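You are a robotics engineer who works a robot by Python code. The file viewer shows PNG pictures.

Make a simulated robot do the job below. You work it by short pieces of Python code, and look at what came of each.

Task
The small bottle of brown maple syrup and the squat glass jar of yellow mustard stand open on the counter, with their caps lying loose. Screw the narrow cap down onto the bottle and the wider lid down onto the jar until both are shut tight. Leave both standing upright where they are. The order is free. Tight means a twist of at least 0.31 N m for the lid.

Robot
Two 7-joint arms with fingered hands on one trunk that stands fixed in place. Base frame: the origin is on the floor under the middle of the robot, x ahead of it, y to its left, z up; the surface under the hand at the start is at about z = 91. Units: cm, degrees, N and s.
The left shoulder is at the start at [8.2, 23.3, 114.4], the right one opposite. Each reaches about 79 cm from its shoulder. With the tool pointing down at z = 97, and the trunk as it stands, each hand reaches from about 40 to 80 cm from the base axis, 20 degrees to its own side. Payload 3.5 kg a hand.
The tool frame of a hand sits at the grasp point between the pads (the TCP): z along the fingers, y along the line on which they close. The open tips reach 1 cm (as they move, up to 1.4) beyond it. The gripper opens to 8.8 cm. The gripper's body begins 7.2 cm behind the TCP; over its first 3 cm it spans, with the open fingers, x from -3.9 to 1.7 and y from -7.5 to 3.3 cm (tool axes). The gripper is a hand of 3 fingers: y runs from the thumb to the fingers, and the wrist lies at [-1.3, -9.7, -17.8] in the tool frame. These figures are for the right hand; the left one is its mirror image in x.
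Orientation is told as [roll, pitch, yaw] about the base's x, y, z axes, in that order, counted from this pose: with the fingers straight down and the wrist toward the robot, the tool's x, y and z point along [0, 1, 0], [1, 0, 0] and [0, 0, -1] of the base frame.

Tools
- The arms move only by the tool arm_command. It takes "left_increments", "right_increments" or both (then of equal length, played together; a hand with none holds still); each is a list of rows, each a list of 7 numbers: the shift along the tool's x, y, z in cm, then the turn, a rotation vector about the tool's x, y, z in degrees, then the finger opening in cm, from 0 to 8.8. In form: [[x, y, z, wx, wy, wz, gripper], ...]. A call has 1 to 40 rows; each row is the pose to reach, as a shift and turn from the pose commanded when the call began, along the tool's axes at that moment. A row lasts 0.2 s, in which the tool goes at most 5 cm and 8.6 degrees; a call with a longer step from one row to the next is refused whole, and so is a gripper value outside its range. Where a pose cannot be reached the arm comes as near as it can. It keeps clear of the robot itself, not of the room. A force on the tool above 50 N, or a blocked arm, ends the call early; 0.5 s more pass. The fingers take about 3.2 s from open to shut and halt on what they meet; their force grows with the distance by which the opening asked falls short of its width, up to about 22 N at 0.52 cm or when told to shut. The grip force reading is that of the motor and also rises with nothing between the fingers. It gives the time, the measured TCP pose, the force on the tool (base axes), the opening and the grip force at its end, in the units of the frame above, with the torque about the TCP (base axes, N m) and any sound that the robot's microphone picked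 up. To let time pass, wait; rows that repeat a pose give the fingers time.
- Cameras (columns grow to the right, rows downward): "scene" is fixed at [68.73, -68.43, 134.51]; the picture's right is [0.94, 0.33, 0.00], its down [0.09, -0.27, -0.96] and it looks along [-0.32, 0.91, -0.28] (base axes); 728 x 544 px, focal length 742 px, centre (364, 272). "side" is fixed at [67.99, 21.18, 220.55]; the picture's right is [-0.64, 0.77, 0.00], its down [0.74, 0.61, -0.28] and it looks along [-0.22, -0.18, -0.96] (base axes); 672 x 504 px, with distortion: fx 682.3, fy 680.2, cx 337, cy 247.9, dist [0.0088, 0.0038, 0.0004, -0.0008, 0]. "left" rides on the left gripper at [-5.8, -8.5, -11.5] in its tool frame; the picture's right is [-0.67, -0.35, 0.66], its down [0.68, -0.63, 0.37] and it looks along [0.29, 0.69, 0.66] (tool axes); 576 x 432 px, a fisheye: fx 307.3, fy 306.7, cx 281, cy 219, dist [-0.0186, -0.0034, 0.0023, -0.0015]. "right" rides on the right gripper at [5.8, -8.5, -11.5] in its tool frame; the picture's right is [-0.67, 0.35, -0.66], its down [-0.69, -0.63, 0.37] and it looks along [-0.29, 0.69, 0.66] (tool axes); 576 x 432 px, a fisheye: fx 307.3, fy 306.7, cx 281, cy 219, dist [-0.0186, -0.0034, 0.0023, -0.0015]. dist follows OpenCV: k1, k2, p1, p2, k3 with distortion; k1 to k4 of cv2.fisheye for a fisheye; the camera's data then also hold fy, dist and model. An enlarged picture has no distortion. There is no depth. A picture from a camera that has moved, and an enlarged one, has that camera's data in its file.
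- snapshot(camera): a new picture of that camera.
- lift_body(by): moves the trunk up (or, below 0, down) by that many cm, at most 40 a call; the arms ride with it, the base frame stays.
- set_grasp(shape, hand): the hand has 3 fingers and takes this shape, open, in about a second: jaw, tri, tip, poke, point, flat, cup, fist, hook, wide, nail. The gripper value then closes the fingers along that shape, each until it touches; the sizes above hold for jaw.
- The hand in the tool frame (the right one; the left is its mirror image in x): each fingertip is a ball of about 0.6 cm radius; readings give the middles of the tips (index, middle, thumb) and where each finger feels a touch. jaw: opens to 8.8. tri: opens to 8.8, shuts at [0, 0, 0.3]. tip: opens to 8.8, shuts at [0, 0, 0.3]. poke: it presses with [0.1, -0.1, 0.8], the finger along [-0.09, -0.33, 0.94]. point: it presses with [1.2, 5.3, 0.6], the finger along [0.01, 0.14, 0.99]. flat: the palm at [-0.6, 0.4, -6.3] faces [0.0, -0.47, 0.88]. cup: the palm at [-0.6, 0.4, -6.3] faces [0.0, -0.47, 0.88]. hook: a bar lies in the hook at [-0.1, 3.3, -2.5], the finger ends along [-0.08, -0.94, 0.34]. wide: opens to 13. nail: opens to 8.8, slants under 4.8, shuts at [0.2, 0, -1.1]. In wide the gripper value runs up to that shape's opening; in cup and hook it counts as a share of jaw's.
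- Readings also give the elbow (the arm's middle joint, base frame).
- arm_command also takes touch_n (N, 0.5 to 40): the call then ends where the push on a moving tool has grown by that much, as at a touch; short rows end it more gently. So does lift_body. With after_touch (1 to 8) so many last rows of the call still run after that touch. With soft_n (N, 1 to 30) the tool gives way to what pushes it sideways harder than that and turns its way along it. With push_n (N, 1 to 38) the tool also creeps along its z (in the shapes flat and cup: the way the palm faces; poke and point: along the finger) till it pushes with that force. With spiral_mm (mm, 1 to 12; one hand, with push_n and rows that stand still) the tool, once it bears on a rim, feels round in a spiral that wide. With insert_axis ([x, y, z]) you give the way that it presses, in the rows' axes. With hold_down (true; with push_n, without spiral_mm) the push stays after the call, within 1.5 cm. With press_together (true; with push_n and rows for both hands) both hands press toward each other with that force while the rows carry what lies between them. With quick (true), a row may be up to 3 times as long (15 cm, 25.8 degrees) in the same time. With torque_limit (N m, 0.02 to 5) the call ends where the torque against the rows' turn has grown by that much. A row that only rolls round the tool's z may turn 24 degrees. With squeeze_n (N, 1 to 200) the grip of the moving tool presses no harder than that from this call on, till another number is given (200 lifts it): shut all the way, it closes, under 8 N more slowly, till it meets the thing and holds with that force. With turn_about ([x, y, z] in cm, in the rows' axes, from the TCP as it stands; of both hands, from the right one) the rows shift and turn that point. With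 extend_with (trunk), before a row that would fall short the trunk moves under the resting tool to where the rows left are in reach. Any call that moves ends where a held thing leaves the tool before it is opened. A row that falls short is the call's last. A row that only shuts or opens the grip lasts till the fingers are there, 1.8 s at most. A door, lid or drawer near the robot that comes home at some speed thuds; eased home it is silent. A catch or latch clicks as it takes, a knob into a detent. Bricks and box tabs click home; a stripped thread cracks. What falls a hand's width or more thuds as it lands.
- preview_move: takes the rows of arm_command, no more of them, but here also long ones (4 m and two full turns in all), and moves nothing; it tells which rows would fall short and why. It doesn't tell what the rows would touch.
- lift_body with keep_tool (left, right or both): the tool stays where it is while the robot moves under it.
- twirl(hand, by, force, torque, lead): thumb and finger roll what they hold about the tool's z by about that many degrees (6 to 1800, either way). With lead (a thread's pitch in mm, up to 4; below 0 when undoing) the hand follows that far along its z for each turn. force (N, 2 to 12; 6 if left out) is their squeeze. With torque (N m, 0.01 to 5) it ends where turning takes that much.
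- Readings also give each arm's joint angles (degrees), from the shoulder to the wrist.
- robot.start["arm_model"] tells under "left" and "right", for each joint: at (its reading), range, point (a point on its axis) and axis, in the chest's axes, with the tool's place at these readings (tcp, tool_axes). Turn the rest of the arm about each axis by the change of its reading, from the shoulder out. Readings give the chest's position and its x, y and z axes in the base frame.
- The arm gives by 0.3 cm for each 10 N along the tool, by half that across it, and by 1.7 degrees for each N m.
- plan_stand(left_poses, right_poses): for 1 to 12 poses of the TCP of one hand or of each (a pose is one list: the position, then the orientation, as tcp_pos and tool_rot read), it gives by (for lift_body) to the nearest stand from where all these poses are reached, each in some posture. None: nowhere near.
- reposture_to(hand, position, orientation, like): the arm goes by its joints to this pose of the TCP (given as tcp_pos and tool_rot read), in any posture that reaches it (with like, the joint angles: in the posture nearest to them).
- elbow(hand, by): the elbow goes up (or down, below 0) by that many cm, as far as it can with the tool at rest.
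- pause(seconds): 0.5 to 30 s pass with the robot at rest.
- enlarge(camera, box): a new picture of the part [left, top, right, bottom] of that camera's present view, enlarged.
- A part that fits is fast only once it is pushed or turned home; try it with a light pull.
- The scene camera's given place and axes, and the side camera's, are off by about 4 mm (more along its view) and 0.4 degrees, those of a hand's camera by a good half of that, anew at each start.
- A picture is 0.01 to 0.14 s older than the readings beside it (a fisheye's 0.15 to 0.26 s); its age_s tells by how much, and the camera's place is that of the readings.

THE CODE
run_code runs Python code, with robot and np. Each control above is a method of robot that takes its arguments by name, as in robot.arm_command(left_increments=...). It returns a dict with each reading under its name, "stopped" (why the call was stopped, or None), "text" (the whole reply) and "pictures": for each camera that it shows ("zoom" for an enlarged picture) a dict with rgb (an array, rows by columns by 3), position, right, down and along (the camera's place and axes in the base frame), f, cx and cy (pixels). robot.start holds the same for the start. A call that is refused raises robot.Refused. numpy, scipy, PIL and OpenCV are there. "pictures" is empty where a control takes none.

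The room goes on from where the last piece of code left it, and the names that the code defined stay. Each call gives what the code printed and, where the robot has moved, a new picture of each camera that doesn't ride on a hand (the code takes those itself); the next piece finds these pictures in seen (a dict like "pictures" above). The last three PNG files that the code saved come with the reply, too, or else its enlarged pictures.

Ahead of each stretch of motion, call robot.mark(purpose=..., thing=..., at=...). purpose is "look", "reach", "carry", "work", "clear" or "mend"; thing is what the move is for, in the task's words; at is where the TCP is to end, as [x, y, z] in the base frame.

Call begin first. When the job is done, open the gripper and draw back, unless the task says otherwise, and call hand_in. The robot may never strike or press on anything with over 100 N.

Request:
begin()

```text
The code runs in /workdir/runs/start0.
time_s: 0.0
left_tcp_pos: [51.44, 20.77, 121.55]
left_tool_rot: [0.1, 0.0, 0.0]
left_ft_force: [0.0, 0.0, 0.3]
left_ft_torque: [0.01, 0.02, -0.02]
left_gripper_width: 8.79
left_grip_force: 0.1
left_shape: jaw
left_fingertips: [[-0.49, 4.86, 0.17], [0.95, 4.98, 0.38], [0.0, -5.06, 0.07]]
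left_joint angles: [109.6, 72.6, -55.0, 101.2, 125.5, -118.3, 93.6]
left_elbow: [27.68, 43.26, 125.58]
right_tcp_pos: [42.61, -19.28, 127.36]
right_tool_rot: [0.1, 0.2, 0.0]
right_ft_force: [0.2, 0.1, 0.6]
right_ft_torque: [-0.04, 0.03, -0.03]
right_gripper_width: 8.76
right_grip_force: 0.0
right_shape: jaw
right_fingertips: [[0.5, 4.89, 0.13], [-0.91, 5.0, 0.31], [-0.04, -5.07, 0.09]]
right_joint angles: [131.9, 79.0, -67.6, 108.2, -121.2, 122.1, -161.4]
right_elbow: [22.68, -43.68, 131.59]
trunk travel left (down, up): [-20.5, 24.9]
chest position: [2.33, 0.02, 112.8]
chest axes: [[0.986, -0.0002, -0.167], [0.0002, 1.0, 0.0], [0.167, 0.0, 0.986]]
at 0 s; pictures: scene, side
```

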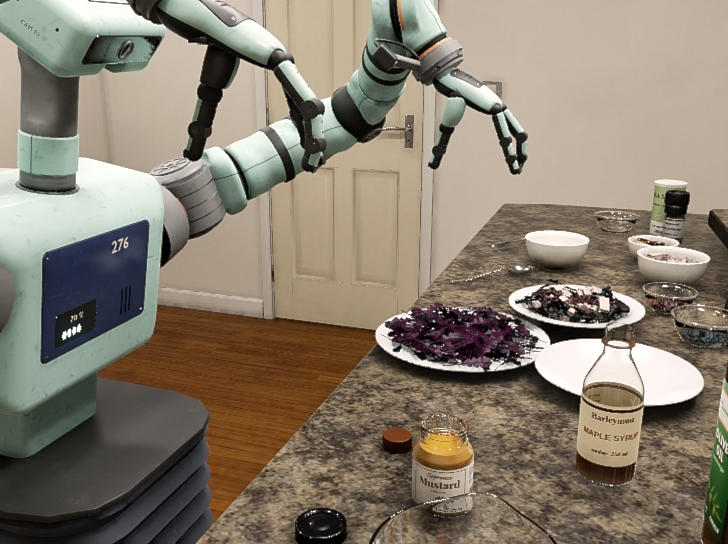

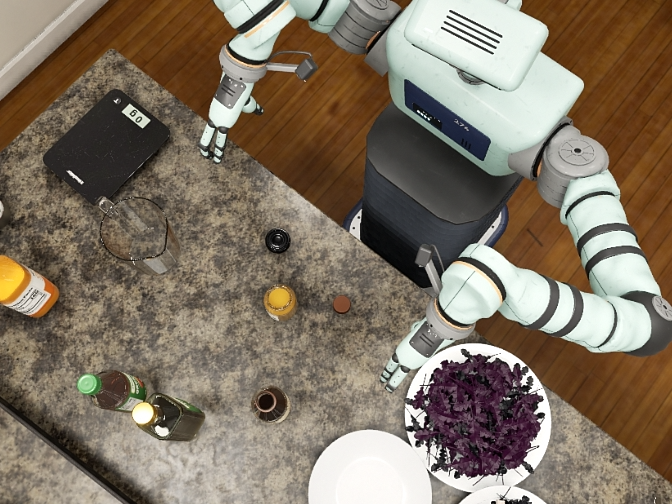

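```python
import numpy as np, cv2
from PIL import Image
print(robot.start.keys())
print(robot.start["arm_model"])
for k,v in robot.start["pictures"].items():
    print(k,{a:b for a,b in v.items() if a!='rgb'})
z1=robot.enlarge(camera="scene",box=[280,390,500,544])
z2=robot.enlarge(camera="scene",box=[530,310,710,500])
z3=robot.enlarge(camera="side",box=[230,210,380,440])
for z in (z1,z2,z3): print({a:(b if a!='rgb' else b.shape) for a,b in z['pictures']['zoom'].items()})
```

```text
dict_keys(['stopped', 'text', 'time_s', 'left_tcp_pos', 'left_tool_rot', 'left_ft_force', 'left_ft_torque', 'left_gripper_width', 'left_grip_force', 'left_shape', 'left_fingertips', 'left_joint angles', 'left_elbow', 'right_tcp_pos', 'right_tool_rot', 'right_ft_force', 'right_ft_torque', 'right_gripper_width', 'right_grip_force', 'right_shape', 'right_fingertips', 'right_joint angles', 'right_elbow', 'trunk travel left (down, up)', 'chest position', 'chest axes', 'pictures', 'arm_model'])
{'left': {'at': [109.64, 72.57, -54.98, 101.24, 125.54, -118.33, 93.63], 'range': [[-66.0, 170.0], [-23.0, 147.0], [-147.0, 147.0], [2.0, 144.0], [-164.0, 164.0], [-164.0, 164.0], [-172.0, 172.0]], 'point': [[3.63, 17.3, 0.08], [5.5, 23.25, 2.63], [10.32, 29.84, 6.49], [22.84, 43.29, 17.22], [27.6, 37.65, 23.35], [33.96, 22.09, 33.11], [37.97, 22.09, 29.34]], 'axis': [[0.0009, -0.9553, -0.2955], [-0.3389, -0.2784, 0.8987], [-0.5338, -0.7297, -0.4273], [0.7222, -0.1305, -0.6793], [-0.3275, 0.8005, -0.5019], [-0.9566, 0.0539, -0.2864], [-0.7281, 0.0, 0.6855]], 'slides': [False, False, False, False, False, False, False], 'tcp': [46.52, 20.82, 17.22], 'tool_axes': [[-0.0007, 1.0, -0.0007], [0.9856, 0.0008, 0.1689], [0.1689, -0.0006, -0.9856]]}, 'right': {'at': [131.9, 79.03, -67.58, 108.22, -121.23, 122.14, -161.41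], 'range': [[-66.0, 170.0], [-23.0, 147.0], [-147.0, 147.0], [2.0, 144.0], [-164.0, 164.0], [-164.0, 164.0], [-172.0, 172.0]], 'point': [[3.63, -17.3, 0.08], [5.1, -23.06, 3.25], [8.26, -29.83, 8.34], [16.64, -43.71, 22.11], [19.95, -37.28, 28.41], [24.29, -20.51, 37.24], [28.29, -20.51, 33.47]], 'axis': [[-0.0009, -0.9553, 0.2955], [0.67, -0.2199, -0.709], [0.3495, -0.7492, 0.5627], [-0.8692, -0.035, 0.4933], [0.223, 0.8625, 0.4542], [0.175, 0.8209, -0.5436], [0.7281, 0.0002, -0.6855]], 'slides': [False, False, False, False, False, False, False], 'tcp': [36.84, -19.24, 21.35], 'tool_axes': [[0.0001, 1.0, 0.0004], [0.9856, -0.0001, 0.169], [0.169, 0.0004, -0.9856]]}}
scene {'position': array([ 68.73, -68.43, 134.51]), 'right': array([0.9437, 0.3309, 0.    ]), 'down': array([ 0.0929, -0.265 , -0.9598]), 'along': array([-0.3176,  0.9057, -0.2808]), 'f': 741.7, 'cx': 364.0, 'cy': 272.0, 'age_s': 0.112}
right {'position': array([ 34.05, -13.44, 138.79]), 'right': array([ 0.3494, -0.6716,  0.6534]), 'down': array([-0.6302, -0.6845, -0.3665]), 'along': array([ 0.6933, -0.2837, -0.6624]), 'f': 307.3, 'cx': 281.0, 'cy': 219.0, 'fy': 306.7, 'dist': array([-0.0186, -0.0034,  0.0023, -0.0015]), 'model': 'fisheye', 'age_s': 0.216}
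left {'position': array([ 42.89,  14.94, 133.27]), 'right': array([-0.35  , -0.6704, -0.6542]), 'down': array([-0.6301,  0.6852, -0.3652]), 'along': array([ 0.6932,  0.2844, -0.6624]), 'f': 307.3, 'cx': 281.0, 'cy': 219.0, 'fy': 306.7, 'dist': array([-0.0186, -0.0034,  0.0023, -0.0015]), 'model': 'fisheye', 'age_s': 0.174}
side {'position': array([ 67.99,  21.18, 220.55]), 'right': array([-0.6388,  0.7694,  0.    ]), 'down': array([ 0.7376,  0.6124, -0.2845]), 'along': array([-0.2189, -0.1817, -0.9587]), 'f': 682.3, 'cx': 337.0, 'cy': 247.9, 'fy': 680.2, 'dist': array([ 0.0088,  0.0038,  0.0004, -0.0008,  0.    ]), 'model': 'radial', 'age_s': 0.117}
{'position': array([ 68.73, -68.43, 134.51]), 'right': array([0.9437, 0.3309, 0.    ]), 'down': array([ 0.0929, -0.265 , -0.9598]), 'along': array([-0.3176,  0.9057, -0.2808]), 'f': 2454.4, 'cx': 278.0, 'cy': -356.1, 'age_s': 0.112, 'rgb': (544, 728, 3)}
{'position': array([ 68.73, -68.43, 134.51]), 'right': array([0.9437, 0.3309, 0.    ]), 'down': array([ 0.0929, -0.265 , -0.9598]), 'along': array([-0.3176,  0.9057, -0.2808]), 'f': 2123.7, 'cx': -314.2, 'cy': -108.8, 'age_s': 0.112, 'rgb': (544, 728, 3)}
{'position': array([ 67.99,  21.18, 220.55]), 'right': array([-0.6388,  0.7694,  0.    ]), 'down': array([ 0.7376,  0.6124, -0.2845]), 'along': array([-0.2189, -0.1817, -0.9587]), 'f': 1496.7, 'cx': 406.0, 'cy': 83.3, 'age_s': 0.117, 'rgb': (506, 672, 3)}
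at 0 s; pictures: 002_zoom.png, 003_zoom.png, 004_zoom.png
```

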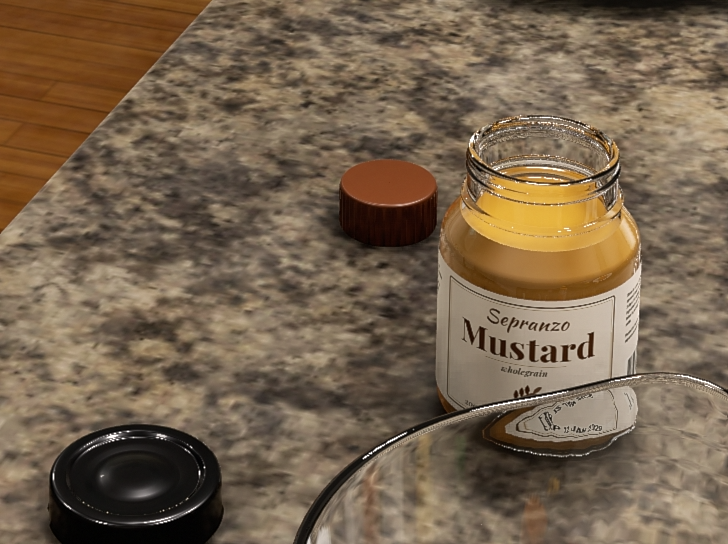

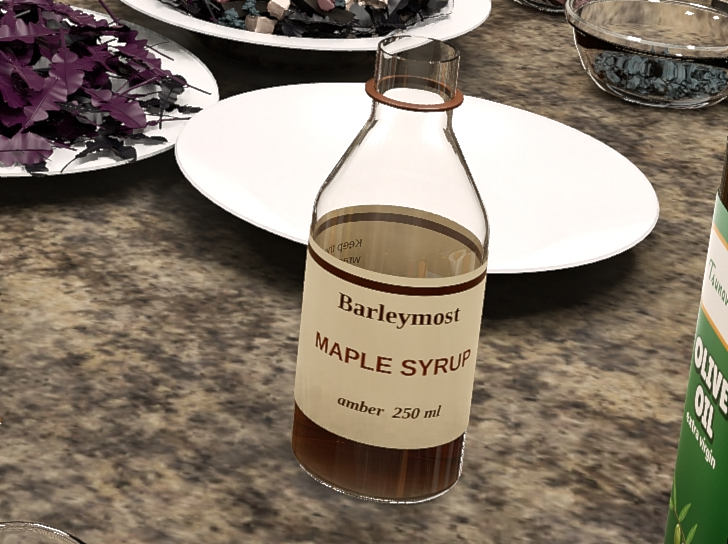

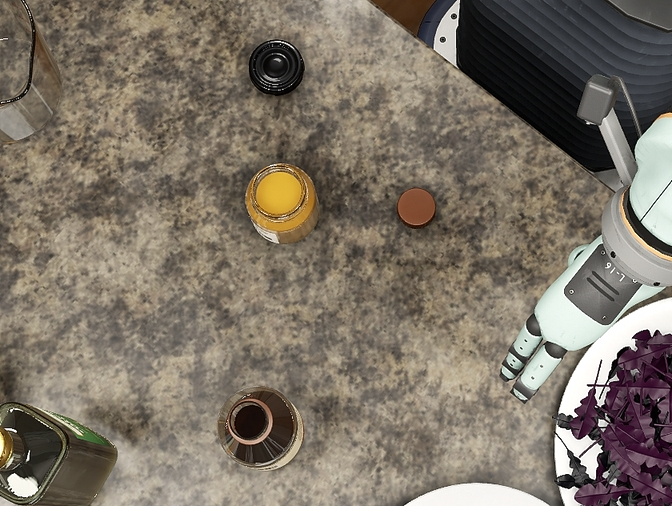

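```python
Z={}
def zoom(name,cam,box):
    r=robot.enlarge(camera=cam,box=box); Z[name]=r['pictures']['zoom']
    Image.fromarray(Z[name]['rgb']).save(name+'.png'); return Z[name]
zoom('sd_jar','side',[250,218,362,330])
zoom('sd_bot','side',[215,362,327,446])
zoom('sc_lid','scene',[260,453,382,544])
for k,z in Z.items(): print(k,z['f'],z['cx'],z['cy'],z['rgb'].shape)
```

```text
sd_jar 3071.9 475.3 134.9 (506, 672, 3)
sd_bot 4097.8 731.8 -686.6 (506, 672, 3)
sc_lid 4426.1 620.6 -1079.1 (544, 728, 3)
at 0 s; pictures: sd_jar.png, sd_bot.png, sc_lid.png
```

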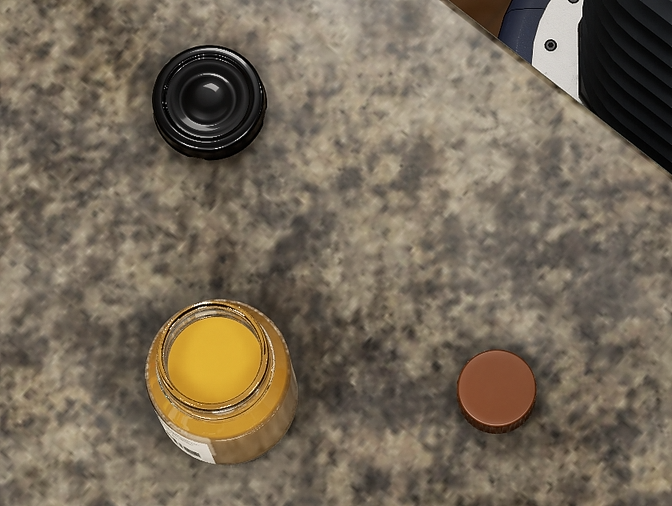

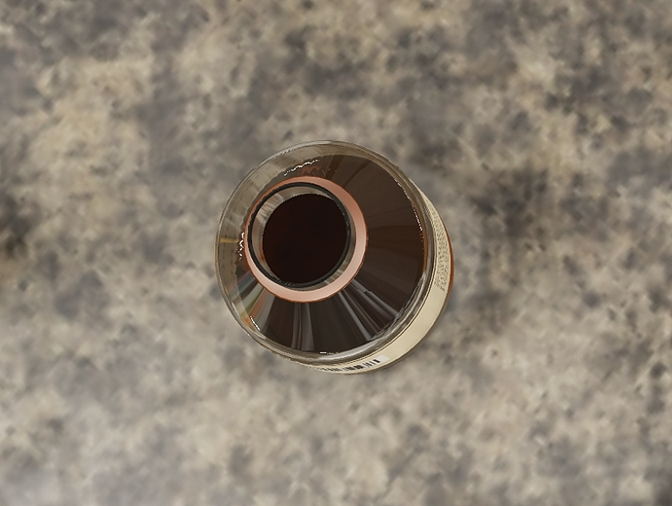

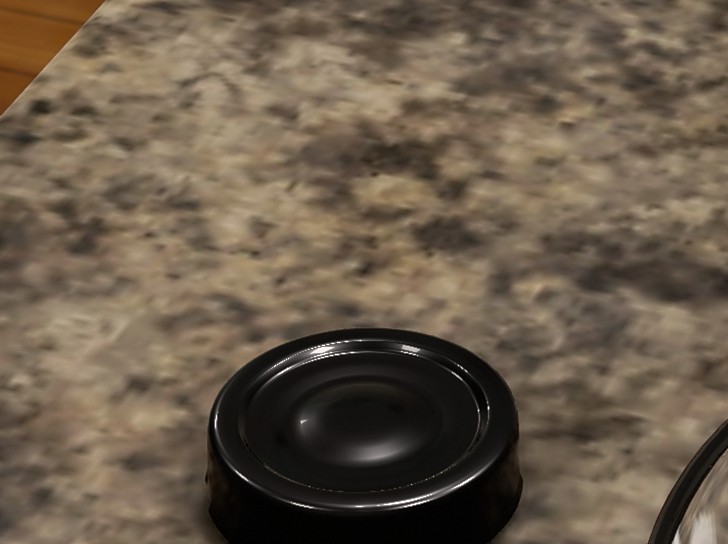

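```python
zoom('sc_jar','scene',[370,400,492,491])
zoom('sc_neck','scene',[558,310,680,401])
im=np.concatenate([robot.start['pictures']['left']['rgb'],robot.start['pictures']['right']['rgb']],1)
Image.fromarray(im).save('hands.png')
```

```text
at 0 s; pictures: sc_jar.png, sc_neck.png, hands.png
```

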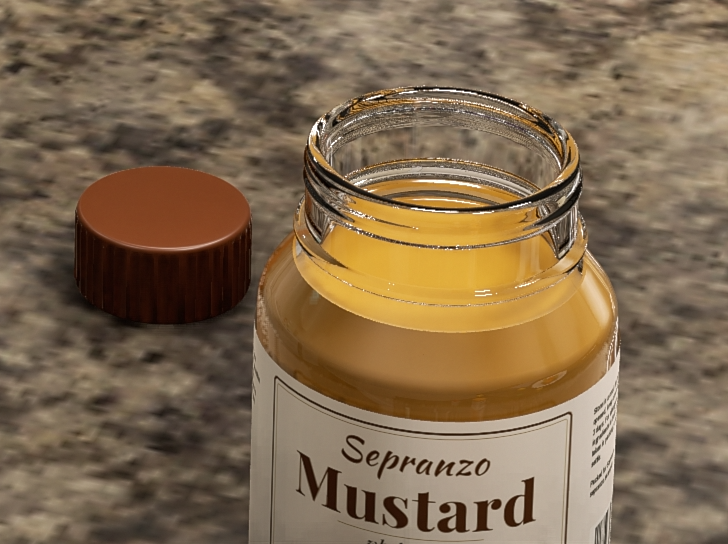

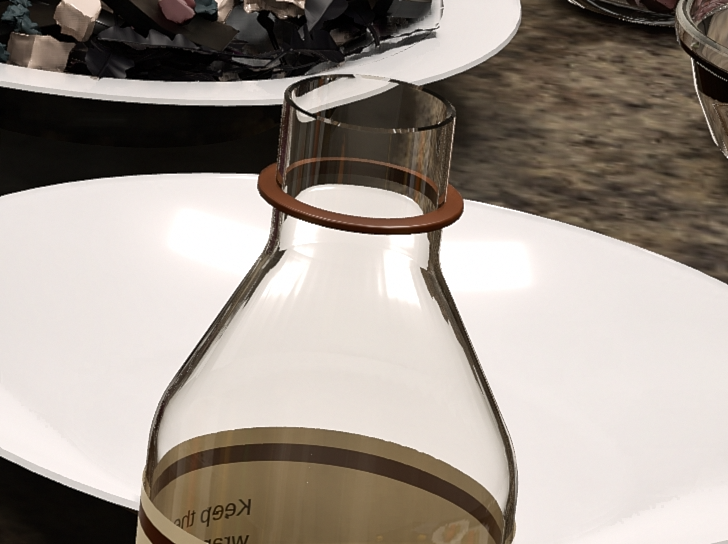

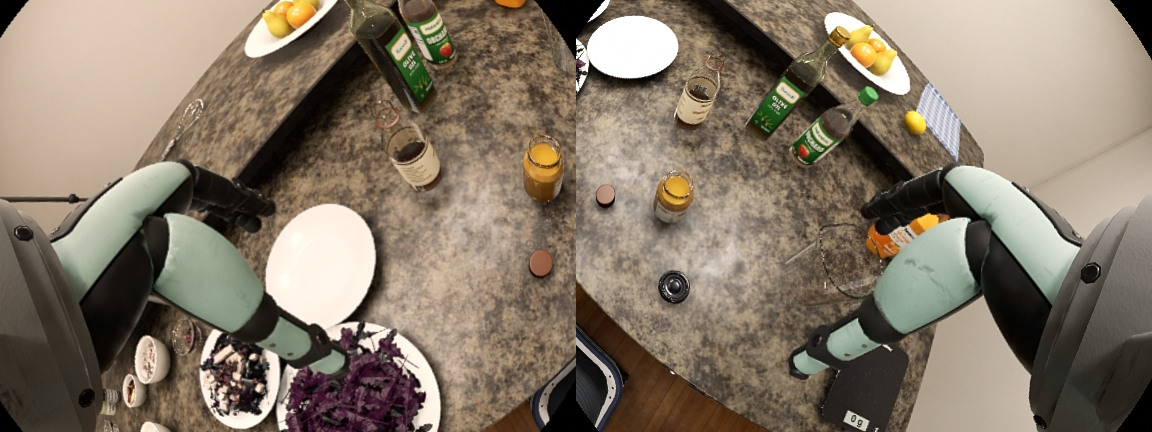

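```python
def ray(c,u,v):
    fx=c['f']; fy=c.get('fy',fx); 
    K=np.array([[fx,0,c['cx']],[0,fy,c['cy']],[0,0,1.]])
    p=np.array([[[u,v]]],float)
    if c.get('model')=='fisheye': q=cv2.fisheye.undistortPoints(p,K,np.array(c['dist']))[0,0]
    elif c.get('model')=='radial': q=cv2.undistortPoints(p,K,np.array(c['dist']))[0,0]
    else: q=[(u-c['cx'])/fx,(v-c['cy'])/fy]
    d=q[0]*np.array(c['right'])+q[1]*np.array(c['down'])+np.array(c['along'])
    return np.array(c['position'],float),d/np.linalg.norm(d)
def proj(c,P):
    P=np.atleast_2d(np.array(P,float))-c['position']
    Q=np.stack([P@c['right'],P@c['down'],P@c['along']],1)
    fx=c['f']; fy=c.get('fy',fx); K=np.array([[fx,0,c['cx']],[0,fy,c['cy']],[0,0,1.]])
    if c.get('model')=='fisheye': return cv2.fisheye.projectPoints(Q[None],np.zeros(3),np.zeros(3),K,np.array(c['dist']))[0][0]
    if c.get('model')=='radial': return cv2.projectPoints(Q,np.zeros(3),np.zeros(3),K,np.array(c['dist']))[0][:,0]
    return np.stack([c['cx']+fx*Q[:,0]/Q[:,2],c['cy']+fy*Q[:,1]/Q[:,2]],1)
def tri(*obs):
    A=np.zeros((3,3));b=np.zeros(3);rs=[ray(*o) for o in obs]
    for o,d in rs:
        M=np.eye(3)-np.outer(d,d);A+=M;b+=M@o
    P=np.linalg.solve(A,b)
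    return P.round(2),[round(float(np.linalg.norm(np.cross(P-o,d))),2) for o,d in rs]
def onz(c,u,v,z):
    o,d=ray(c,u,v); return o+d*(z-o[2])/d[2]
def wid(c,px,P): return px*((np.array(P)-c['position'])@c['along'])/c['f']
lid=tri((Z['sd_jar'],208.5,98),(Z['sc_lid'],364,416)); print('lid',lid,wid(Z['sd_jar'],112,lid[0]),wid(Z['sc_lid'],311,lid[0]))
jar=tri((Z['sd_jar'],214,355),(Z['sc_jar'],443,148)); print('jar',jar,wid(Z['sd_jar'],108,jar[0]),wid(Z['sc_jar'],272,jar[0]),wid(Z['sc_jar'],366,jar[0]-[0,0,3]))
cap=tri((Z['sd_jar'],496.5,387),(Z['sc_jar'],163,208)); print('cap',cap,wid(Z['sd_jar'],79,cap[0]),wid(Z['sc_jar'],176,cap[0]))
bot=tri((Z['sd_bot'],302,235),(Z['sc_neck'],370,102)); print('bot',bot,wid(Z['sd_bot'],107,bot[0]),wid(Z['sc_neck'],171,bot[0]),wid(Z['sd_bot'],222,bot[0]-[0,0,6]))
S=robot.start['pictures']
for n in ('left','right'):
    print(n,proj(S[n],[lid[0],jar[0],cap[0],bot[0]]))
zoom('l_bot','left',[350,85,490,200]);zoom('l_jar','left',[440,120,576,290]);zoom('r_jar','right',[0,160,200,310])
```

```text
lid (array([ 44.98, -13.09,  92.51]), [0.08, 0.08]) 4.886147970962597 4.880470350421364
jar (array([54.32, -3.89, 99.7 ]), [0.12, 0.12]) 4.338650189133761 4.4741417103093015 6.090011606606267
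cap (array([46.95,  4.8 , 92.79]), [0.14, 0.14]) 3.3448900374361146 3.3782295564944302
bot (array([ 69.7 ,   7.43, 107.81]), [0.17, 0.17]) 2.8777013660988824 2.932189284019792 6.282185774805994
left [[619.64893127 176.3972049 ]
 [545.79955832 151.21465282]
 [543.28540744 262.36060927]
 [384.86010253 111.68978652]]
right [[ 97.88438702 286.4246405 ]
 [102.07231076 183.21200237]
 [ 28.63915181 193.9734575 ]
 [141.22712886  56.49504065]]
at 0 s; pictures: l_bot.png, l_jar.png, r_jar.png
```

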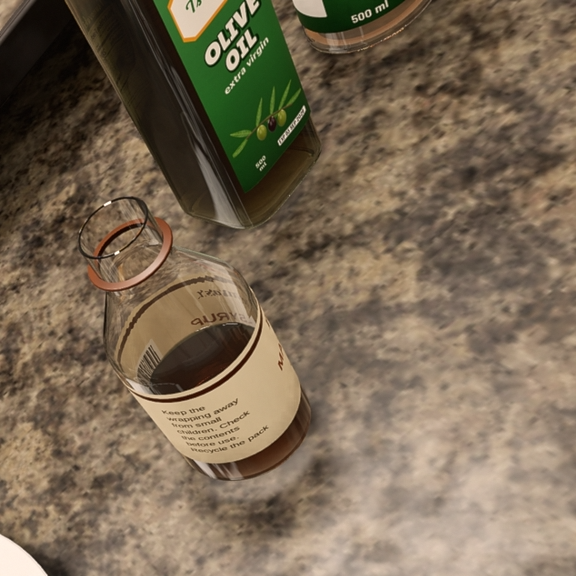

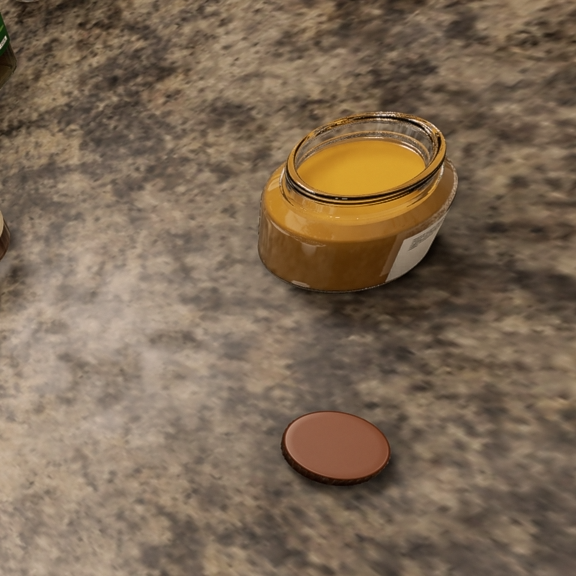

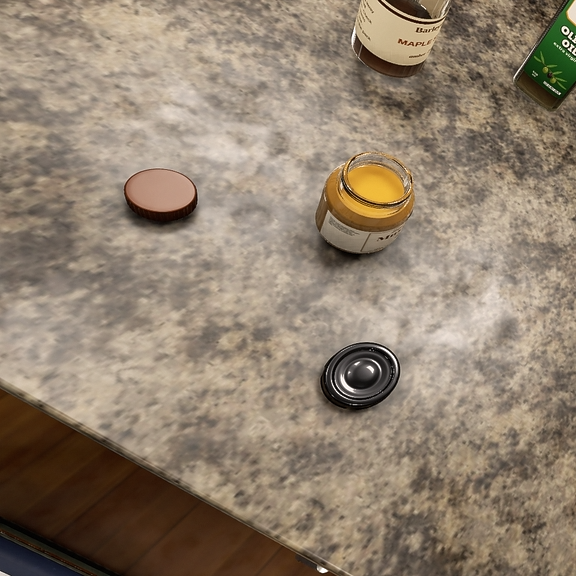

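```python
zoom('r_bot','right',[90,40,170,135])
obs={'lid':[(Z['sd_jar'],208.5,98),(Z['sc_lid'],364,416),(Z['r_jar'],362,373)],
'jar':[(Z['sd_jar'],214,355),(Z['sc_jar'],443,148),(Z['l_jar'],366,156),(Z['r_jar'],378,179)],
'cap':[(Z['sd_jar'],496.5,387),(Z['sc_jar'],163,208),(Z['l_jar'],337,445),(Z['r_jar'],160,190)],
'bot':[(Z['sd_bot'],302,235),(Z['sc_neck'],370,102),(Z['l_bot'],114,228)]}
for k,o in obs.items():
    P,e=tri(*o); print(k,P,e)
    for c,u,v in o: print('   ',onz(c,u,v,P[2]).round(2))
sd=S['side']
for n,(u,v,z) in {'plate_c':(370,491,93),'plate_e1':(310,480,93),'plate_e2':(330,443,93),'plate_e3':(370,430,93),'cab_c':(478,418,93),'cab_e1':(405,415,93),'cab_e2':(425,365,93),'cab_e3':(470,344,93),'oil_top':(144,412,118),'oil_base':(185,420,91),'orch_top':(89,384,112),'orch_base':(130,392,91),'jug_top':(133,229,106),'jug_base':(158,250,91),'edge1':(112,50,91),'edge2':(660,500,91),'edge3':(345,230,91)}.items(): print(n,onz(sd,u,v,z).round(1))
print('oil top',tri((sd,144,412),(S['right'],840-576,33)))
print('orch top',tri((sd,89,384),(S['right'],870-576,94)))
print('jug top',tri((sd,133,229),(S['right'],855-576,260)))
zoom('r_jug','right',[190,200,330,320]);zoom('sd_jug','side',[80,170,220,290])
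```

```text
lid [ 45.   -13.09  92.53] [0.1, 0.06, 0.04]
    [ 44.9  -13.11  92.53]
    [ 45.07 -13.13  92.53]
    [ 45.04 -13.08  92.53]
jar [54.35 -3.92 99.7 ] [0.15, 0.09, 0.09, 0.08]
    [54.2  -3.91 99.7 ]
    [54.44 -3.9  99.7 ]
    [54.44 -3.89 99.7 ]
    [54.3  -3.99 99.7 ]
cap [47.    4.87 92.73] [0.22, 0.07, 0.19, 0.07]
    [46.8   4.76 92.73]
    [47.07  4.89 92.73]
    [47.12  5.01 92.73]
    [47.    4.79 92.73]
bot [ 69.77   7.42 107.97] [0.24, 0.18, 0.2]
    [ 69.53   7.46 107.97]
    [ 69.86   6.99 107.97]
    [ 70.06   7.39 107.97]
plate_c [69.6 30.1 93. ]
plate_e1 [74.9 20.8 93. ]
plate_e2 [67.9 19.5 93. ]
plate_e3 [61.5 23.6 93. ]
cab_c [47.4 37.3 93. ]
cab_e1 [55.4 26.8 93. ]
cab_e2 [45.9 24.1 93. ]
cab_e3 [37.4 28.2 93. ]
oil_top [ 81.9  -3.9 118. ]
oil_base [81.7 -3.7 91. ]
orch_top [ 85.1 -15.  112. ]
orch_base [ 84.6 -15.1  91. ]
jug_top [ 62.1 -30.4 106. ]
jug_base [ 61.3 -30.3  91. ]
edge1 [ 35.  -69.4  91. ]
edge2 [37.8 70.8 91. ]
edge3 [34.5 -4.5 91. ]
oil top (array([ 81.58,  -3.36, 119.74]), [0.14, 0.14])
orch top (array([ 84.72, -14.28, 114.31]), [0.05, 0.05])
jug top (array([ 62.1 , -30.61, 105.65]), [0.02, 0.02])
at 0 s; pictures: r_bot.png, r_jug.png, sd_jug.png
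```

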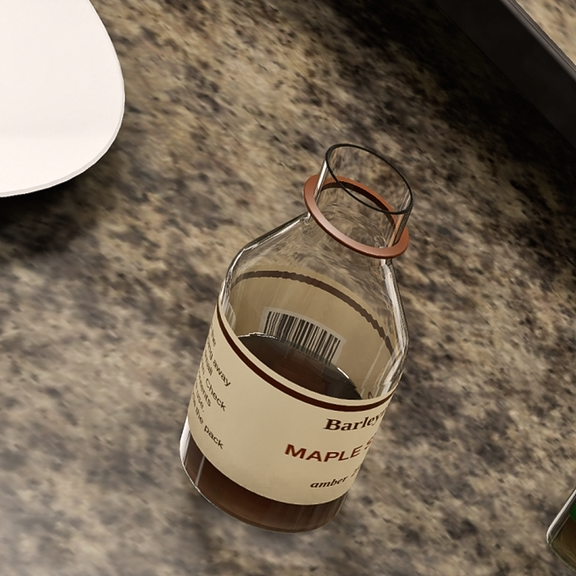

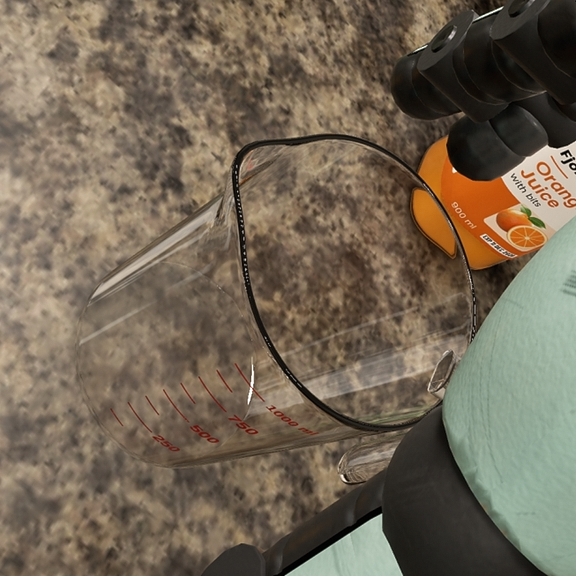

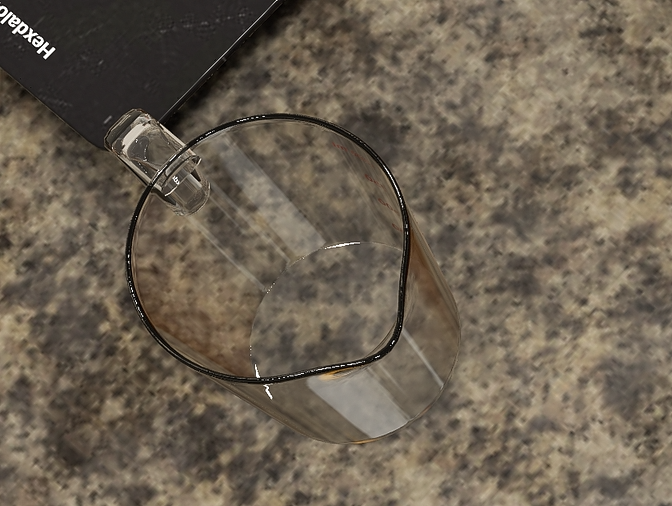

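```python
from scipy.spatial.transform import Rotation as Rot, Slerp
from scipy.optimize import least_squares
obs['bot'].append((Z['r_bot'],369,179))
print(tri(*obs['bot']))
R0=np.array([[0,1,0],[1,0,0],[0,0,-1.]]).T
def Rm(rpy): return Rot.from_euler('xyz',rpy,degrees=True).as_matrix()@R0
def rpy(R): return Rot.from_matrix(R@R0.T).as_euler('xyz',degrees=True)
def Rside(head,tilt):
    h,t=np.radians([head,tilt]); z=np.array([np.cos(h)*np.cos(t),np.sin(h)*np.cos(t),-np.sin(t)]); y=np.array([-np.sin(h),np.cos(h),0]); return np.stack([np.cross(y,z),y,z],1)
last=robot.start
def pose(h,r=None):
    r=r or last; return np.array(r[h+'_tcp_pos'],float),Rm(r[h+'_tool_rot'])
def row(p0,Ra,p,R,g):
    return [*map(float,Ra.T@(np.array(p)-p0)),*map(float,Rot.from_matrix(Ra.T@R).as_rotvec(degrees=True)),float(g)]
AM=robot.start['arm_model']
def fk(h,q,r=None):
    r=r or last; m=AM[h]; C=np.array(r['chest axes']).T; c=np.array(r['chest position'])
    R=np.eye(3);t=np.zeros(3);pts=[]
    for i in range(7):
        a=np.array(m['axis'][i]);a=a/np.linalg.norm(a);p=np.array(m['point'][i])
        pts.append(R@p+t)
        Ri=Rot.from_rotvec(a*np.radians(q[i]-m['at'][i])).as_matrix()
        t=R@(p-Ri@p)+t;R=R@Ri
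    return C@(R@np.array(m['tcp'])+t)+c, C@R@np.array(m['tool_axes']).T, np.array(pts)@C.T+c
for h in ('left','right'):
    p,R,pts=fk(h,last[h+'_joint angles']); print(p.round(2),rpy(R).round(1)); print(pts.round(1)); print(((pts-p)@R).round(1)[-3:])
LID=np.array([45.0,-13.09,92.53]);JAR=np.array([54.35,-3.92,99.7]);CAP=np.array([47.0,4.87,92.73]);BOT=tri(*obs['bot'])[0]
p0,Ra=pose('right')
for name,T in (('bot',BOT),('jar',JAR)):
  for sgn in (1,-1):
    rows=[row(p0,Ra,T+[0,0,0.5],Rm([0,0,sgn*y]),8) for y in range(0,271,15)]
    r=robot.preview_move(right_increments=rows); print(name,sgn,r['text'])
```

```text
(array([ 69.77,   7.4 , 107.94]), [0.24, 0.15, 0.23, 0.07])
[ 51.11  20.88 121.99] [-0.  -0.1  0.1]
[[  5.9  17.3 112.3]
 [  8.2  23.3 114.5]
 [ 13.6  29.9 117.5]
 [ 27.7  43.3 126. ]
 [ 33.5  37.7 131.2]
 [ 41.4  22.1 139.8]
 [ 44.7  22.1 135.4]]
[[ 16.8 -17.6  -9.3]
 [  1.3  -9.7 -17.8]
 [  1.3  -6.4 -13.4]]
[ 42.23 -19.21 127.69] [ 0.  -0.1  0. ]
[[  5.9 -17.3 112.3]
 [  7.9 -23.  115.2]
 [ 11.9 -29.8 119.6]
 [ 22.4 -43.7 131.8]
 [ 26.8 -37.3 137.5]
 [ 32.5 -20.5 145.5]
 [ 35.8 -20.5 141.1]]
[[-18.  -15.5  -9.8]
 [ -1.3  -9.7 -17.8]
 [ -1.3  -6.4 -13.4]]
bot 1 right hand would fall short: row 1, 2, 3, 4, 5, 6, 7, 8, 9, 10, 11, 12, 13, 14, 15, 16, 17, 18, 19 (row 1: the arm is stretched; short by 2.2 cm and 0.0 degrees; no clear posture reaches the last pose from here; with extend_with the robot looks for a place from which the rows are in reach)
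right fingertips at the last pose, as now bent (base frame): [[70.2, 2.5, 108.5], [68.8, 2.4, 108.4], [69.7, 12.4, 108.6]]
bot -1 right hand would fall short: row 1, 2, 3, 4, 5, 6, 7, 8, 9, 10, 11, 12, 13, 14, 15, 16, 17, 18, 19 (row 1: the arm is stretched; short by 2.2 cm and 0.0 degrees; no clear posture reaches the last pose from here; with extend_with the robot looks for a place from which the rows are in reach)
right fingertips at the last pose, as now bent (base frame): [[69.2, 12.3, 108.4], [70.6, 12.4, 108.4], [69.7, 2.4, 108.6]]
jar 1 right hand would fall short: row 5, 6, 7, 8, 9, 10, 11, 12, 13, 14, 15, 16 (row 5: joint 7 at its end (1 is at the shoulder); short by 0.1 cm and 10.0 degrees; another posture of the arm reaches the last pose; with extend_with the robot looks for a place from which the rows are in reach)
right fingertips at the last pose, as now bent (base frame): [[54.8, -8.8, 100.2], [53.4, -8.9, 100.1], [54.3, 1.1, 100.3]]
jar -1 right hand would fall short: row 11, 12, 13, 14, 15, 16, 17, 18, 19 (row 11: the arm would meet the robot's body; short by 0.0 cm and 17.0 degrees; another posture of the arm reaches the last pose; with extend_with the robot looks for a place from which the rows are in reach)
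right fingertips at the last pose, as now bent (base frame): [[53.8, 1.0, 100.2], [55.2, 1.1, 100.1], [54.3, -8.9, 100.3]]
at 0 s; pictures: scene, side
```

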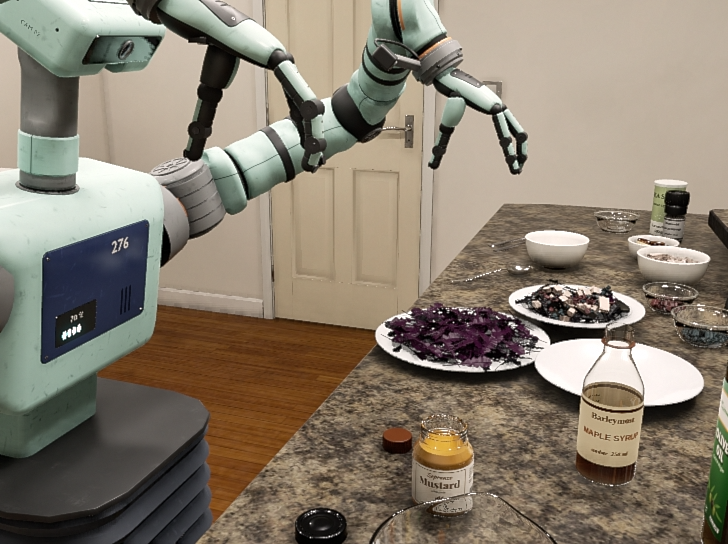

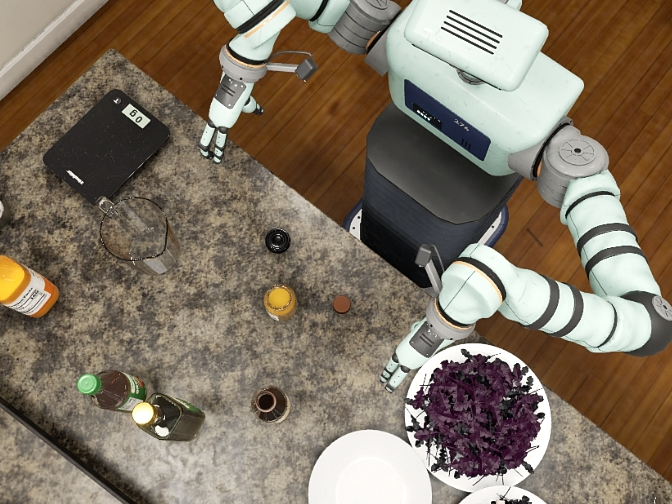

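```python
def P6(p,R): return [*map(float,p),*map(float,rpy(R))]
for ys in ([0,30],[-30,0,30,60],[-60,-30,0,30,60,90]):
    r=robot.plan_stand(right_poses=[P6(BOT+[0,0,dz],Rm([0,0,y])) for y in ys for dz in (0,3)]); print(ys,r['text'] if isinstance(r,dict) else r)
p0,Ra=pose('left')
for name,T in (('bot',BOT),('jar',JAR)):
  for sgn in (1,-1):
    rows=[row(p0,Ra,T+[0,0,0.5],Rm([0,0,sgn*y]),8) for y in range(0,271,15)]
    r=robot.preview_move(left_increments=rows); print('L',name,sgn,r['text'].split('\n')[0])
print(r.keys())
for T,hs in (([69.77,7.4,98],(-30,-50,-70)),([54.35,-3.92,94.7],(-50,-70,-90))):
  for h in hs:
    for t in (15,30):
        r=robot.preview_move(left_increments=[row(p0,Ra,T,Rside(h,t),8)]); print(T,h,t,r['text'])
```

```text
[0, 30] by: None
[-30, 0, 30, 60] by: None
[-60, -30, 0, 30, 60, 90] by: None
L bot 1 left hand would fall short: row 5, 6, 7, 8, 9, 10, 11, 12, 13, 14, 15, 16, 17, 18, 19 (row 5: the arm is stretched; short by 0.2 cm and 16.0 degrees; no clear posture reaches the last pose from here; with extend_with the robot looks for a place from which the rows are in reach)
L bot -1 left hand would fall short: row 6, 7, 8, 9, 10, 11, 12, 13, 14, 15, 16, 17, 18, 19 (row 6: the arm is stretched; short by 0.2 cm and 17.0 degrees; no clear posture reaches the last pose from here; with extend_with the robot looks for a place from which the rows are in reach)
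L jar 1 left hand would fall short: row 6, 7, 8, 9, 10, 11, 12, 13, 14, 15 (row 6: the arm would meet the robot's body; short by 0.0 cm and 6.0 degrees; another posture of the arm reaches the last pose; with extend_with the robot looks for a place from which the rows are in reach)
L jar -1 left hand would fall short: row 11, 12, 13, 14, 15, 16, 17, 18, 19 (row 11: the arm is stretched; short by 0.2 cm and 7.0 degrees; no clear posture reaches the last pose from here; it does with the tool turned by [0.0, -15.0, 0.0] degrees about the base axes; with extend_with the robot looks for a place from which the rows are in reach)
dict_keys(['stopped', 'text', 'left hand would fall short', 'left fingertips at the last pose, as now bent (base frame)', 'pictures'])
[69.77, 7.4, 98] -30 15 every row is in reach
left fingertips at the last pose, as now bent (base frame): [[72.3, 11.5, 98.7], [72.2, 11.7, 97.3], [67.2, 3.0, 98.3]]
[69.77, 7.4, 98] -30 30 every row is in reach
left fingertips at the last pose, as now bent (base frame): [[72.4, 11.4, 98.6], [72.0, 11.8, 97.3], [67.2, 3.0, 98.3]]
[69.77, 7.4, 98] -50 15 every row is in reach
left fingertips at the last pose, as now bent (base frame): [[73.6, 10.3, 98.7], [73.5, 10.6, 97.3], [65.9, 4.1, 98.3]]
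[69.77, 7.4, 98] -50 30 every row is in reach
left fingertips at the last pose, as now bent (base frame): [[73.6, 10.2, 98.6], [73.3, 10.8, 97.4], [65.9, 4.1, 98.2]]
[69.77, 7.4, 98] -70 15 every row is in reach
left fingertips at the last pose, as now bent (base frame): [[74.3, 8.8, 98.7], [74.3, 9.1, 97.3], [65.0, 5.6, 98.3]]
[69.77, 7.4, 98] -70 30 every row is in reach
left fingertips at the last pose, as now bent (base frame): [[74.4, 8.7, 98.6], [74.3, 9.3, 97.4], [65.0, 5.6, 98.2]]
[54.35, -3.92, 94.7] -50 15 every row is in reach
left fingertips at the last pose, as now bent (base frame): [[58.2, -1.0, 95.4], [58.1, -0.8, 94.1], [50.4, -7.2, 95.0]]
[54.35, -3.92, 94.7] -50 30 every row is in reach
left fingertips at the last pose, as now bent (base frame): [[58.2, -1.1, 95.3], [57.9, -0.6, 94.1], [50.4, -7.2, 95.0]]
[54.35, -3.92, 94.7] -70 15 every row is in reach
left fingertips at the last pose, as now bent (base frame): [[58.9, -2.6, 95.4], [58.9, -2.3, 94.1], [49.5, -5.7, 95.0]]
[54.35, -3.92, 94.7] -70 30 every row is in reach
left fingertips at the last pose, as now bent (base frame): [[59.0, -2.6, 95.3], [58.8, -2.0, 94.1], [49.5, -5.7, 95.0]]
[54.35, -3.92, 94.7] -90 15 every row is in reach
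left fingertips at the last pose, as now bent (base frame): [[59.1, -4.2, 95.5], [59.2, -4.0, 94.1], [49.2, -4.0, 95.0]]
[54.35, -3.92, 94.7] -90 30 every row is in reach
left fingertips at the last pose, as now bent (base frame): [[59.1, -4.4, 95.4], [59.2, -3.7, 94.1], [49.2, -4.0, 95.0]]
at 0 s; pictures: scene, side
```

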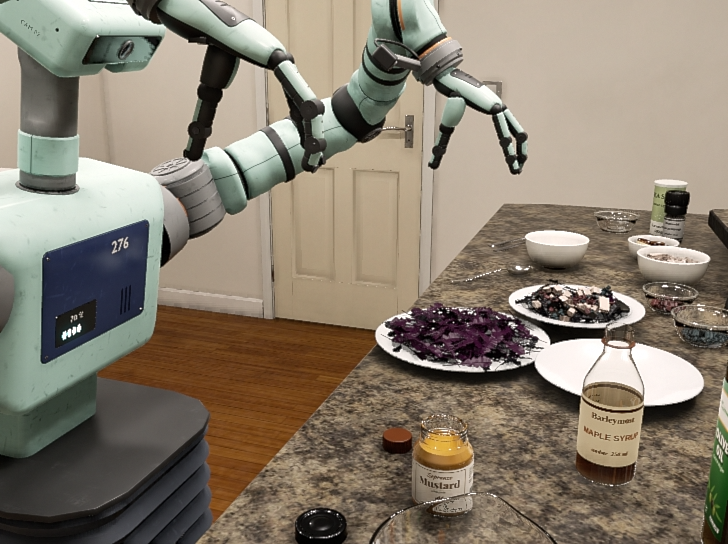

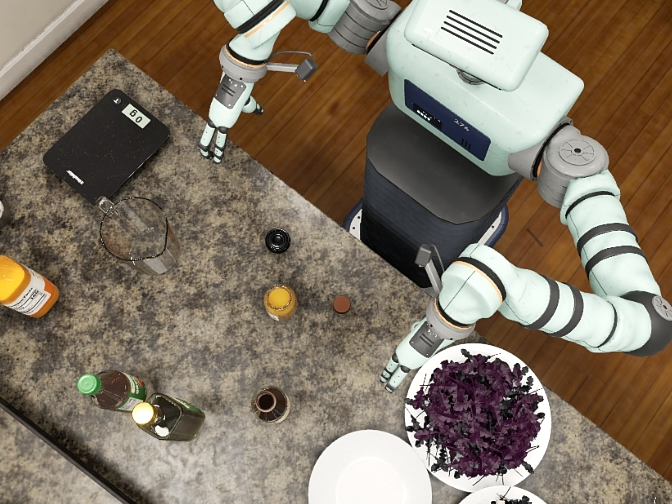

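```python
def ann(z,pts,name,col=(255,0,0)):
    im=z['rgb'].copy()
    for u,v in proj(z,pts): cv2.circle(im,(int(round(u)),int(round(v))),3,col,-1)
    Image.fromarray(im).save(name+'.png')
pl,Rl=pose('left');pr,Rr=pose('right')
kl=np.array([[-5.8,-8.5,-11.5],[1.3,-9.7,-17.8],[1.3,-6.4,-13.4],[0,0,0]]+last['left_fingertips'])
kr=np.array([[5.8,-8.5,-11.5],[-1.3,-9.7,-17.8],[-1.3,-6.4,-13.4],[0,0,0]]+last['right_fingertips'])
ann(zoom('a','scene',[320,0,560,180]),pl+kl@Rl.T,'a')
ann(zoom('b','side',[350,230,570,400]),pl+kl@Rl.T,'b')
ann(zoom('c','side',[150,0,370,170]),pr+kr@Rr.T,'c')
for k in 'abc': print(1/wid(Z[k],1,pl+[0,0,10]))
```

```text
25.73385984065923
22.74055040489503
22.74055040489503
at 0 s; pictures: a.png, b.png, c.png
```

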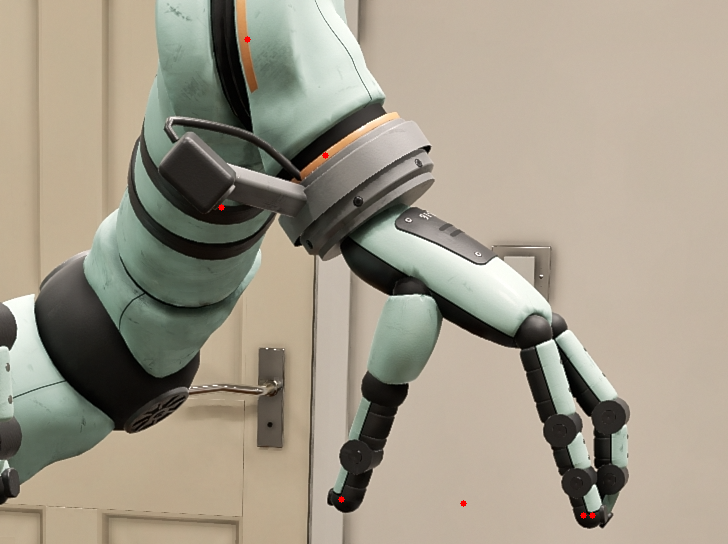

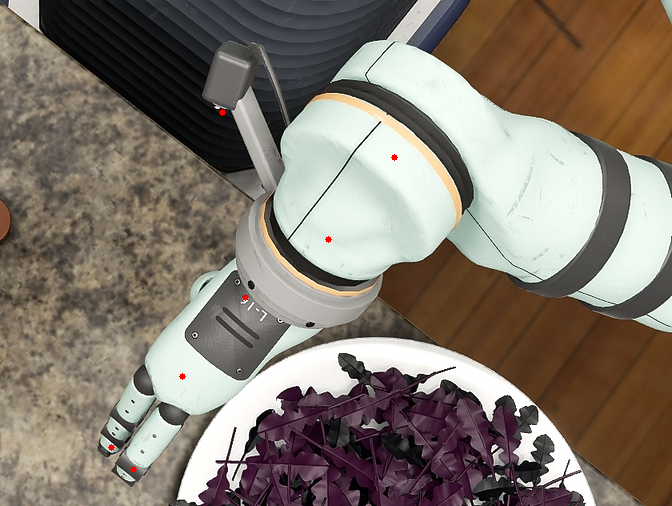

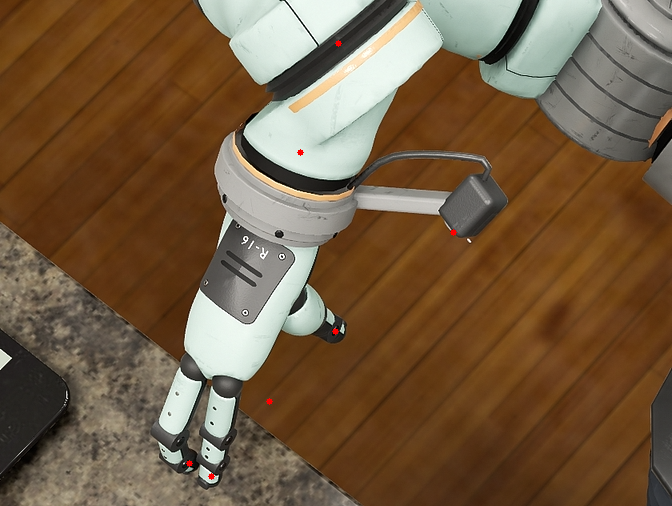

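```python
from scipy.interpolate import PchipInterpolator
def seg(a,b,r,n=4): return [[*(np.array(a)+(np.array(b)-np.array(a))*t),r] for t in np.linspace(0,1,n)]
def hand_spheres(h,p,R,g):
    w=g/2+0.6
    s=[[-1.3,-9.7,-17.8,4.5],[-1.3,-5.4,-12.0,3.3],[6.2,-9.5,-12.4,1.9],[6.6,-10.5,-13.4,1.0]]
    s+=seg([5.5,-8.8,-12.2],[1,-6,-12],0.7)+seg([-1,-3.5,-9.3],[-0.5,1.5,-7],2.0)
    s+=seg([0.8,-3.2,-7],[0.3,-w*0.6-1.3,-4],1.3,3)+seg([0.3,-w*0.6-1.3,-4],[0,-w,0.4],0.7)
    for x0,x1 in((0.8,0.5),(-1.5,-0.9)):
        s+=seg([x0,2.5,-6],[x0,w*0.5+2.4,-2.7],0.85,3)+seg([x0,w*0.5+2.4,-2.7],[x1,w,0.4],0.7,3)
    s=np.array(s,float)
    if h=='left': s[:,0]*=-1
    s[:,:3]=s[:,:3]@R.T+p
    return s
OBJ={'jar':(54.35,-3.92,3.05,99.7),'bot':(69.77,7.4,3.1,102.5),'neck':(69.77,7.4,1.8,107.9),'cap':(47,4.87,1.7,92.75),'lid':(45,-13.09,2.5,92.55),'oil':(81.7,-3.6,4.3,113),'oilneck':(81.7,-3.6,1.8,120),'orch':(84.7,-14.5,3.5,114.5),'jug':(62.1,-30.6,7,106),'plate':(69.6,30.1,11,93.5),'cab':(47.4,37.3,13.5,98),'table':(60,0,200,91)}
def clear_obj(s,skip=()):
    out={}
    for k,(x,y,r,top) in OBJ.items():
        if k in skip: continue
        dr=np.hypot(s[:,0]-x,s[:,1]-y)-r; dz=s[:,2]-top
        d=np.where((dr>0)&(dz>0),np.hypot(dr,dz),np.maximum(dr,dz))-s[:,3]
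        out[k]=d.min()
    return out
def clear_hh(a,b): return (np.linalg.norm(a[:,None,:3]-b[None,:,:3],axis=2)-a[:,None,3]-b[None,:,3]).min()
def path(start,ways,n,ts=None):
    # start=(p,R,g); ways=[(p,R,g)]; eased, smooth through the way points
    W=[start]+ways
    if ts is None:
        d=[max(np.linalg.norm(np.array(b[0])-a[0]),Rot.from_matrix(a[1].T@b[1]).magnitude()*57.3*0.4,0.1) for a,b in zip(W,W[1:])]
        ts=np.r_[0,np.cumsum(d)]/sum(d)
    else: ts=np.r_[0,ts]
    ts=np.array(ts,float); ts[-1]=1
    P=PchipInterpolator(ts,np.array([w[0] for w in W],float)); G=PchipInterpolator(ts,[w[2] for w in W]); SL=Slerp(ts,Rot.from_matrix([w[1] for w in W]))
    u=np.arange(1,n+1)/n; s=np.clip(0.35*u+0.65*(3*u**2-2*u**3),0,1)
    return [(P(t),SL(t).as_matrix(),float(np.clip(G(t),0,8.8))) for t in s]
GC={'left':8.8,'right':8.8}
def cur(h): return (*pose(h),GC[h])
def rows_of(h,tr):
    p0,Ra=pose(h); return [row(p0,Ra,*t) for t in tr]
def check(L=None,Rr=None,prev=True):
    n=len(L or Rr); res={}
    LL=L or [cur('left')]*n; RR=Rr or [cur('right')]*n
    hh=[]
    for a,b in zip(LL,RR):
        sa=hand_spheres('left',a[0],a[1],a[2] if a[2]>0 else last['left_gripper_width']);sb=hand_spheres('right',b[0],b[1],b[2] if b[2]>0 else last['right_gripper_width']);hh.append(clear_hh(sa,sb))
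        for h,s in(('L',sa),('R',sb)):
            for k,v in clear_obj(s).items(): res[h+k]=min(res.get(h+k,99),v)
    print('hand-hand',round(min(hh),1),{k:round(float(v),1) for k,v in res.items() if v<5})
    kw={}
    for h,t in(('left',L),('right',Rr)):
        if t:
            kw[h+'_increments']=rows_of(h,t); T=[cur(h)]+t
            print(h,'max step',round(max(np.linalg.norm(b[0]-a[0]) for a,b in zip(T,T[1:])),2),round(max(Rot.from_matrix(a[1].T@b[1]).magnitude()*57.3 for a,b in zip(T,T[1:])),1))
    if prev: print(robot.preview_move(**kw)['text'])
def go(L=None,Rr=None,show=True,**kw):
    global last
    if L: kw['left_increments']=rows_of('left',L)
    if Rr: kw['right_increments']=rows_of('right',Rr)
    r=robot.arm_command(**kw); last=r
    if L: GC['left']=L[-1][2]
    if Rr: GC['right']=Rr[-1][2]
    if show: print(r['text'])
    return r
GJ=np.array([54.35,-3.92,94.8])
for h in(-50,-60,-70,-80):
  for t in (20,25,30):
    sl=hand_spheres('left',GJ,Rside(h,t),6)
    print(h,t,{k:round(float(v),1) for k,v in clear_obj(sl).items() if k in('cap','table')},[round(float(clear_hh(sl,hand_spheres('right',JAR+[0,0,0.2],Rm([0,0,y]),7))),1) for y in range(45,-136,-15)], round(clear_hh(hand_spheres('left',GJ,Rside(h,t),8.8),hand_spheres('right',LID,Rm([0,0,20]),7)),1))
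```

```text
-50 20 {'cap': 2.6, 'table': 2.1} [1.8, 2.3, 1.6, 1.2, 1.0, 1.2, 1.6, 1.3, 1.1, 1.1, 1.3, 1.6, 2.0] 2.4
-50 25 {'cap': 3.3, 'table': 2.1} [1.6, 1.9, 1.3, 0.8, 0.5, 0.8, 1.1, 0.7, 0.6, 0.8, 0.9, 1.4, 1.8] 2.4
-50 30 {'cap': 4.0, 'table': 2.1} [1.3, 1.6, 0.9, 0.4, 0.1, 0.5, 0.6, 0.2, 0.1, 0.4, 0.5, 1.2, 1.5] 2.4
-60 20 {'cap': 1.9, 'table': 2.1} [1.6, 2.0, 2.0, 1.4, 1.1, 1.0, 1.4, 1.4, 1.2, 1.1, 1.1, 1.5, 1.7] 2.8
-60 25 {'cap': 2.9, 'table': 2.1} [1.4, 1.7, 1.7, 1.1, 0.7, 0.6, 1.0, 0.9, 0.7, 0.6, 0.7, 1.1, 1.5] 2.8
-60 30 {'cap': 3.8, 'table': 2.1} [1.1, 1.5, 1.4, 0.7, 0.2, 0.2, 0.8, 0.4, 0.2, 0.1, 0.4, 0.7, 1.3] 2.8
-70 20 {'cap': 1.6, 'table': 2.1} [1.4, 1.7, 2.1, 1.8, 1.3, 1.0, 1.1, 1.6, 1.3, 1.1, 1.1, 1.2, 1.6] 3.4
-70 25 {'cap': 2.6, 'table': 2.1} [1.0, 1.4, 1.9, 1.5, 1.0, 0.6, 0.7, 1.2, 0.8, 0.6, 0.7, 0.8, 1.3] 3.4
-70 30 {'cap': 3.6, 'table': 2.1} [0.6, 1.2, 1.7, 1.1, 0.6, 0.1, 0.3, 0.7, 0.3, 0.2, 0.2, 0.4, 0.9] 3.4
-80 20 {'cap': 1.6, 'table': 2.1} [1.1, 1.5, 1.8, 2.3, 1.6, 1.2, 1.0, 1.2, 1.6, 1.3, 1.1, 1.1, 1.3] 4.2
-80 25 {'cap': 2.6, 'table': 2.1} [0.8, 1.2, 1.6, 1.9, 1.3, 0.8, 0.5, 0.8, 1.1, 0.7, 0.6, 0.8, 0.9] 4.2
-80 30 {'cap': 3.6, 'table': 2.1} [0.4, 0.8, 1.3, 1.6, 0.9, 0.4, 0.1, 0.5, 0.6, 0.2, 0.1, 0.4, 0.5] 4.2
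at 0 s; pictures: none, as the robot has not moved
```

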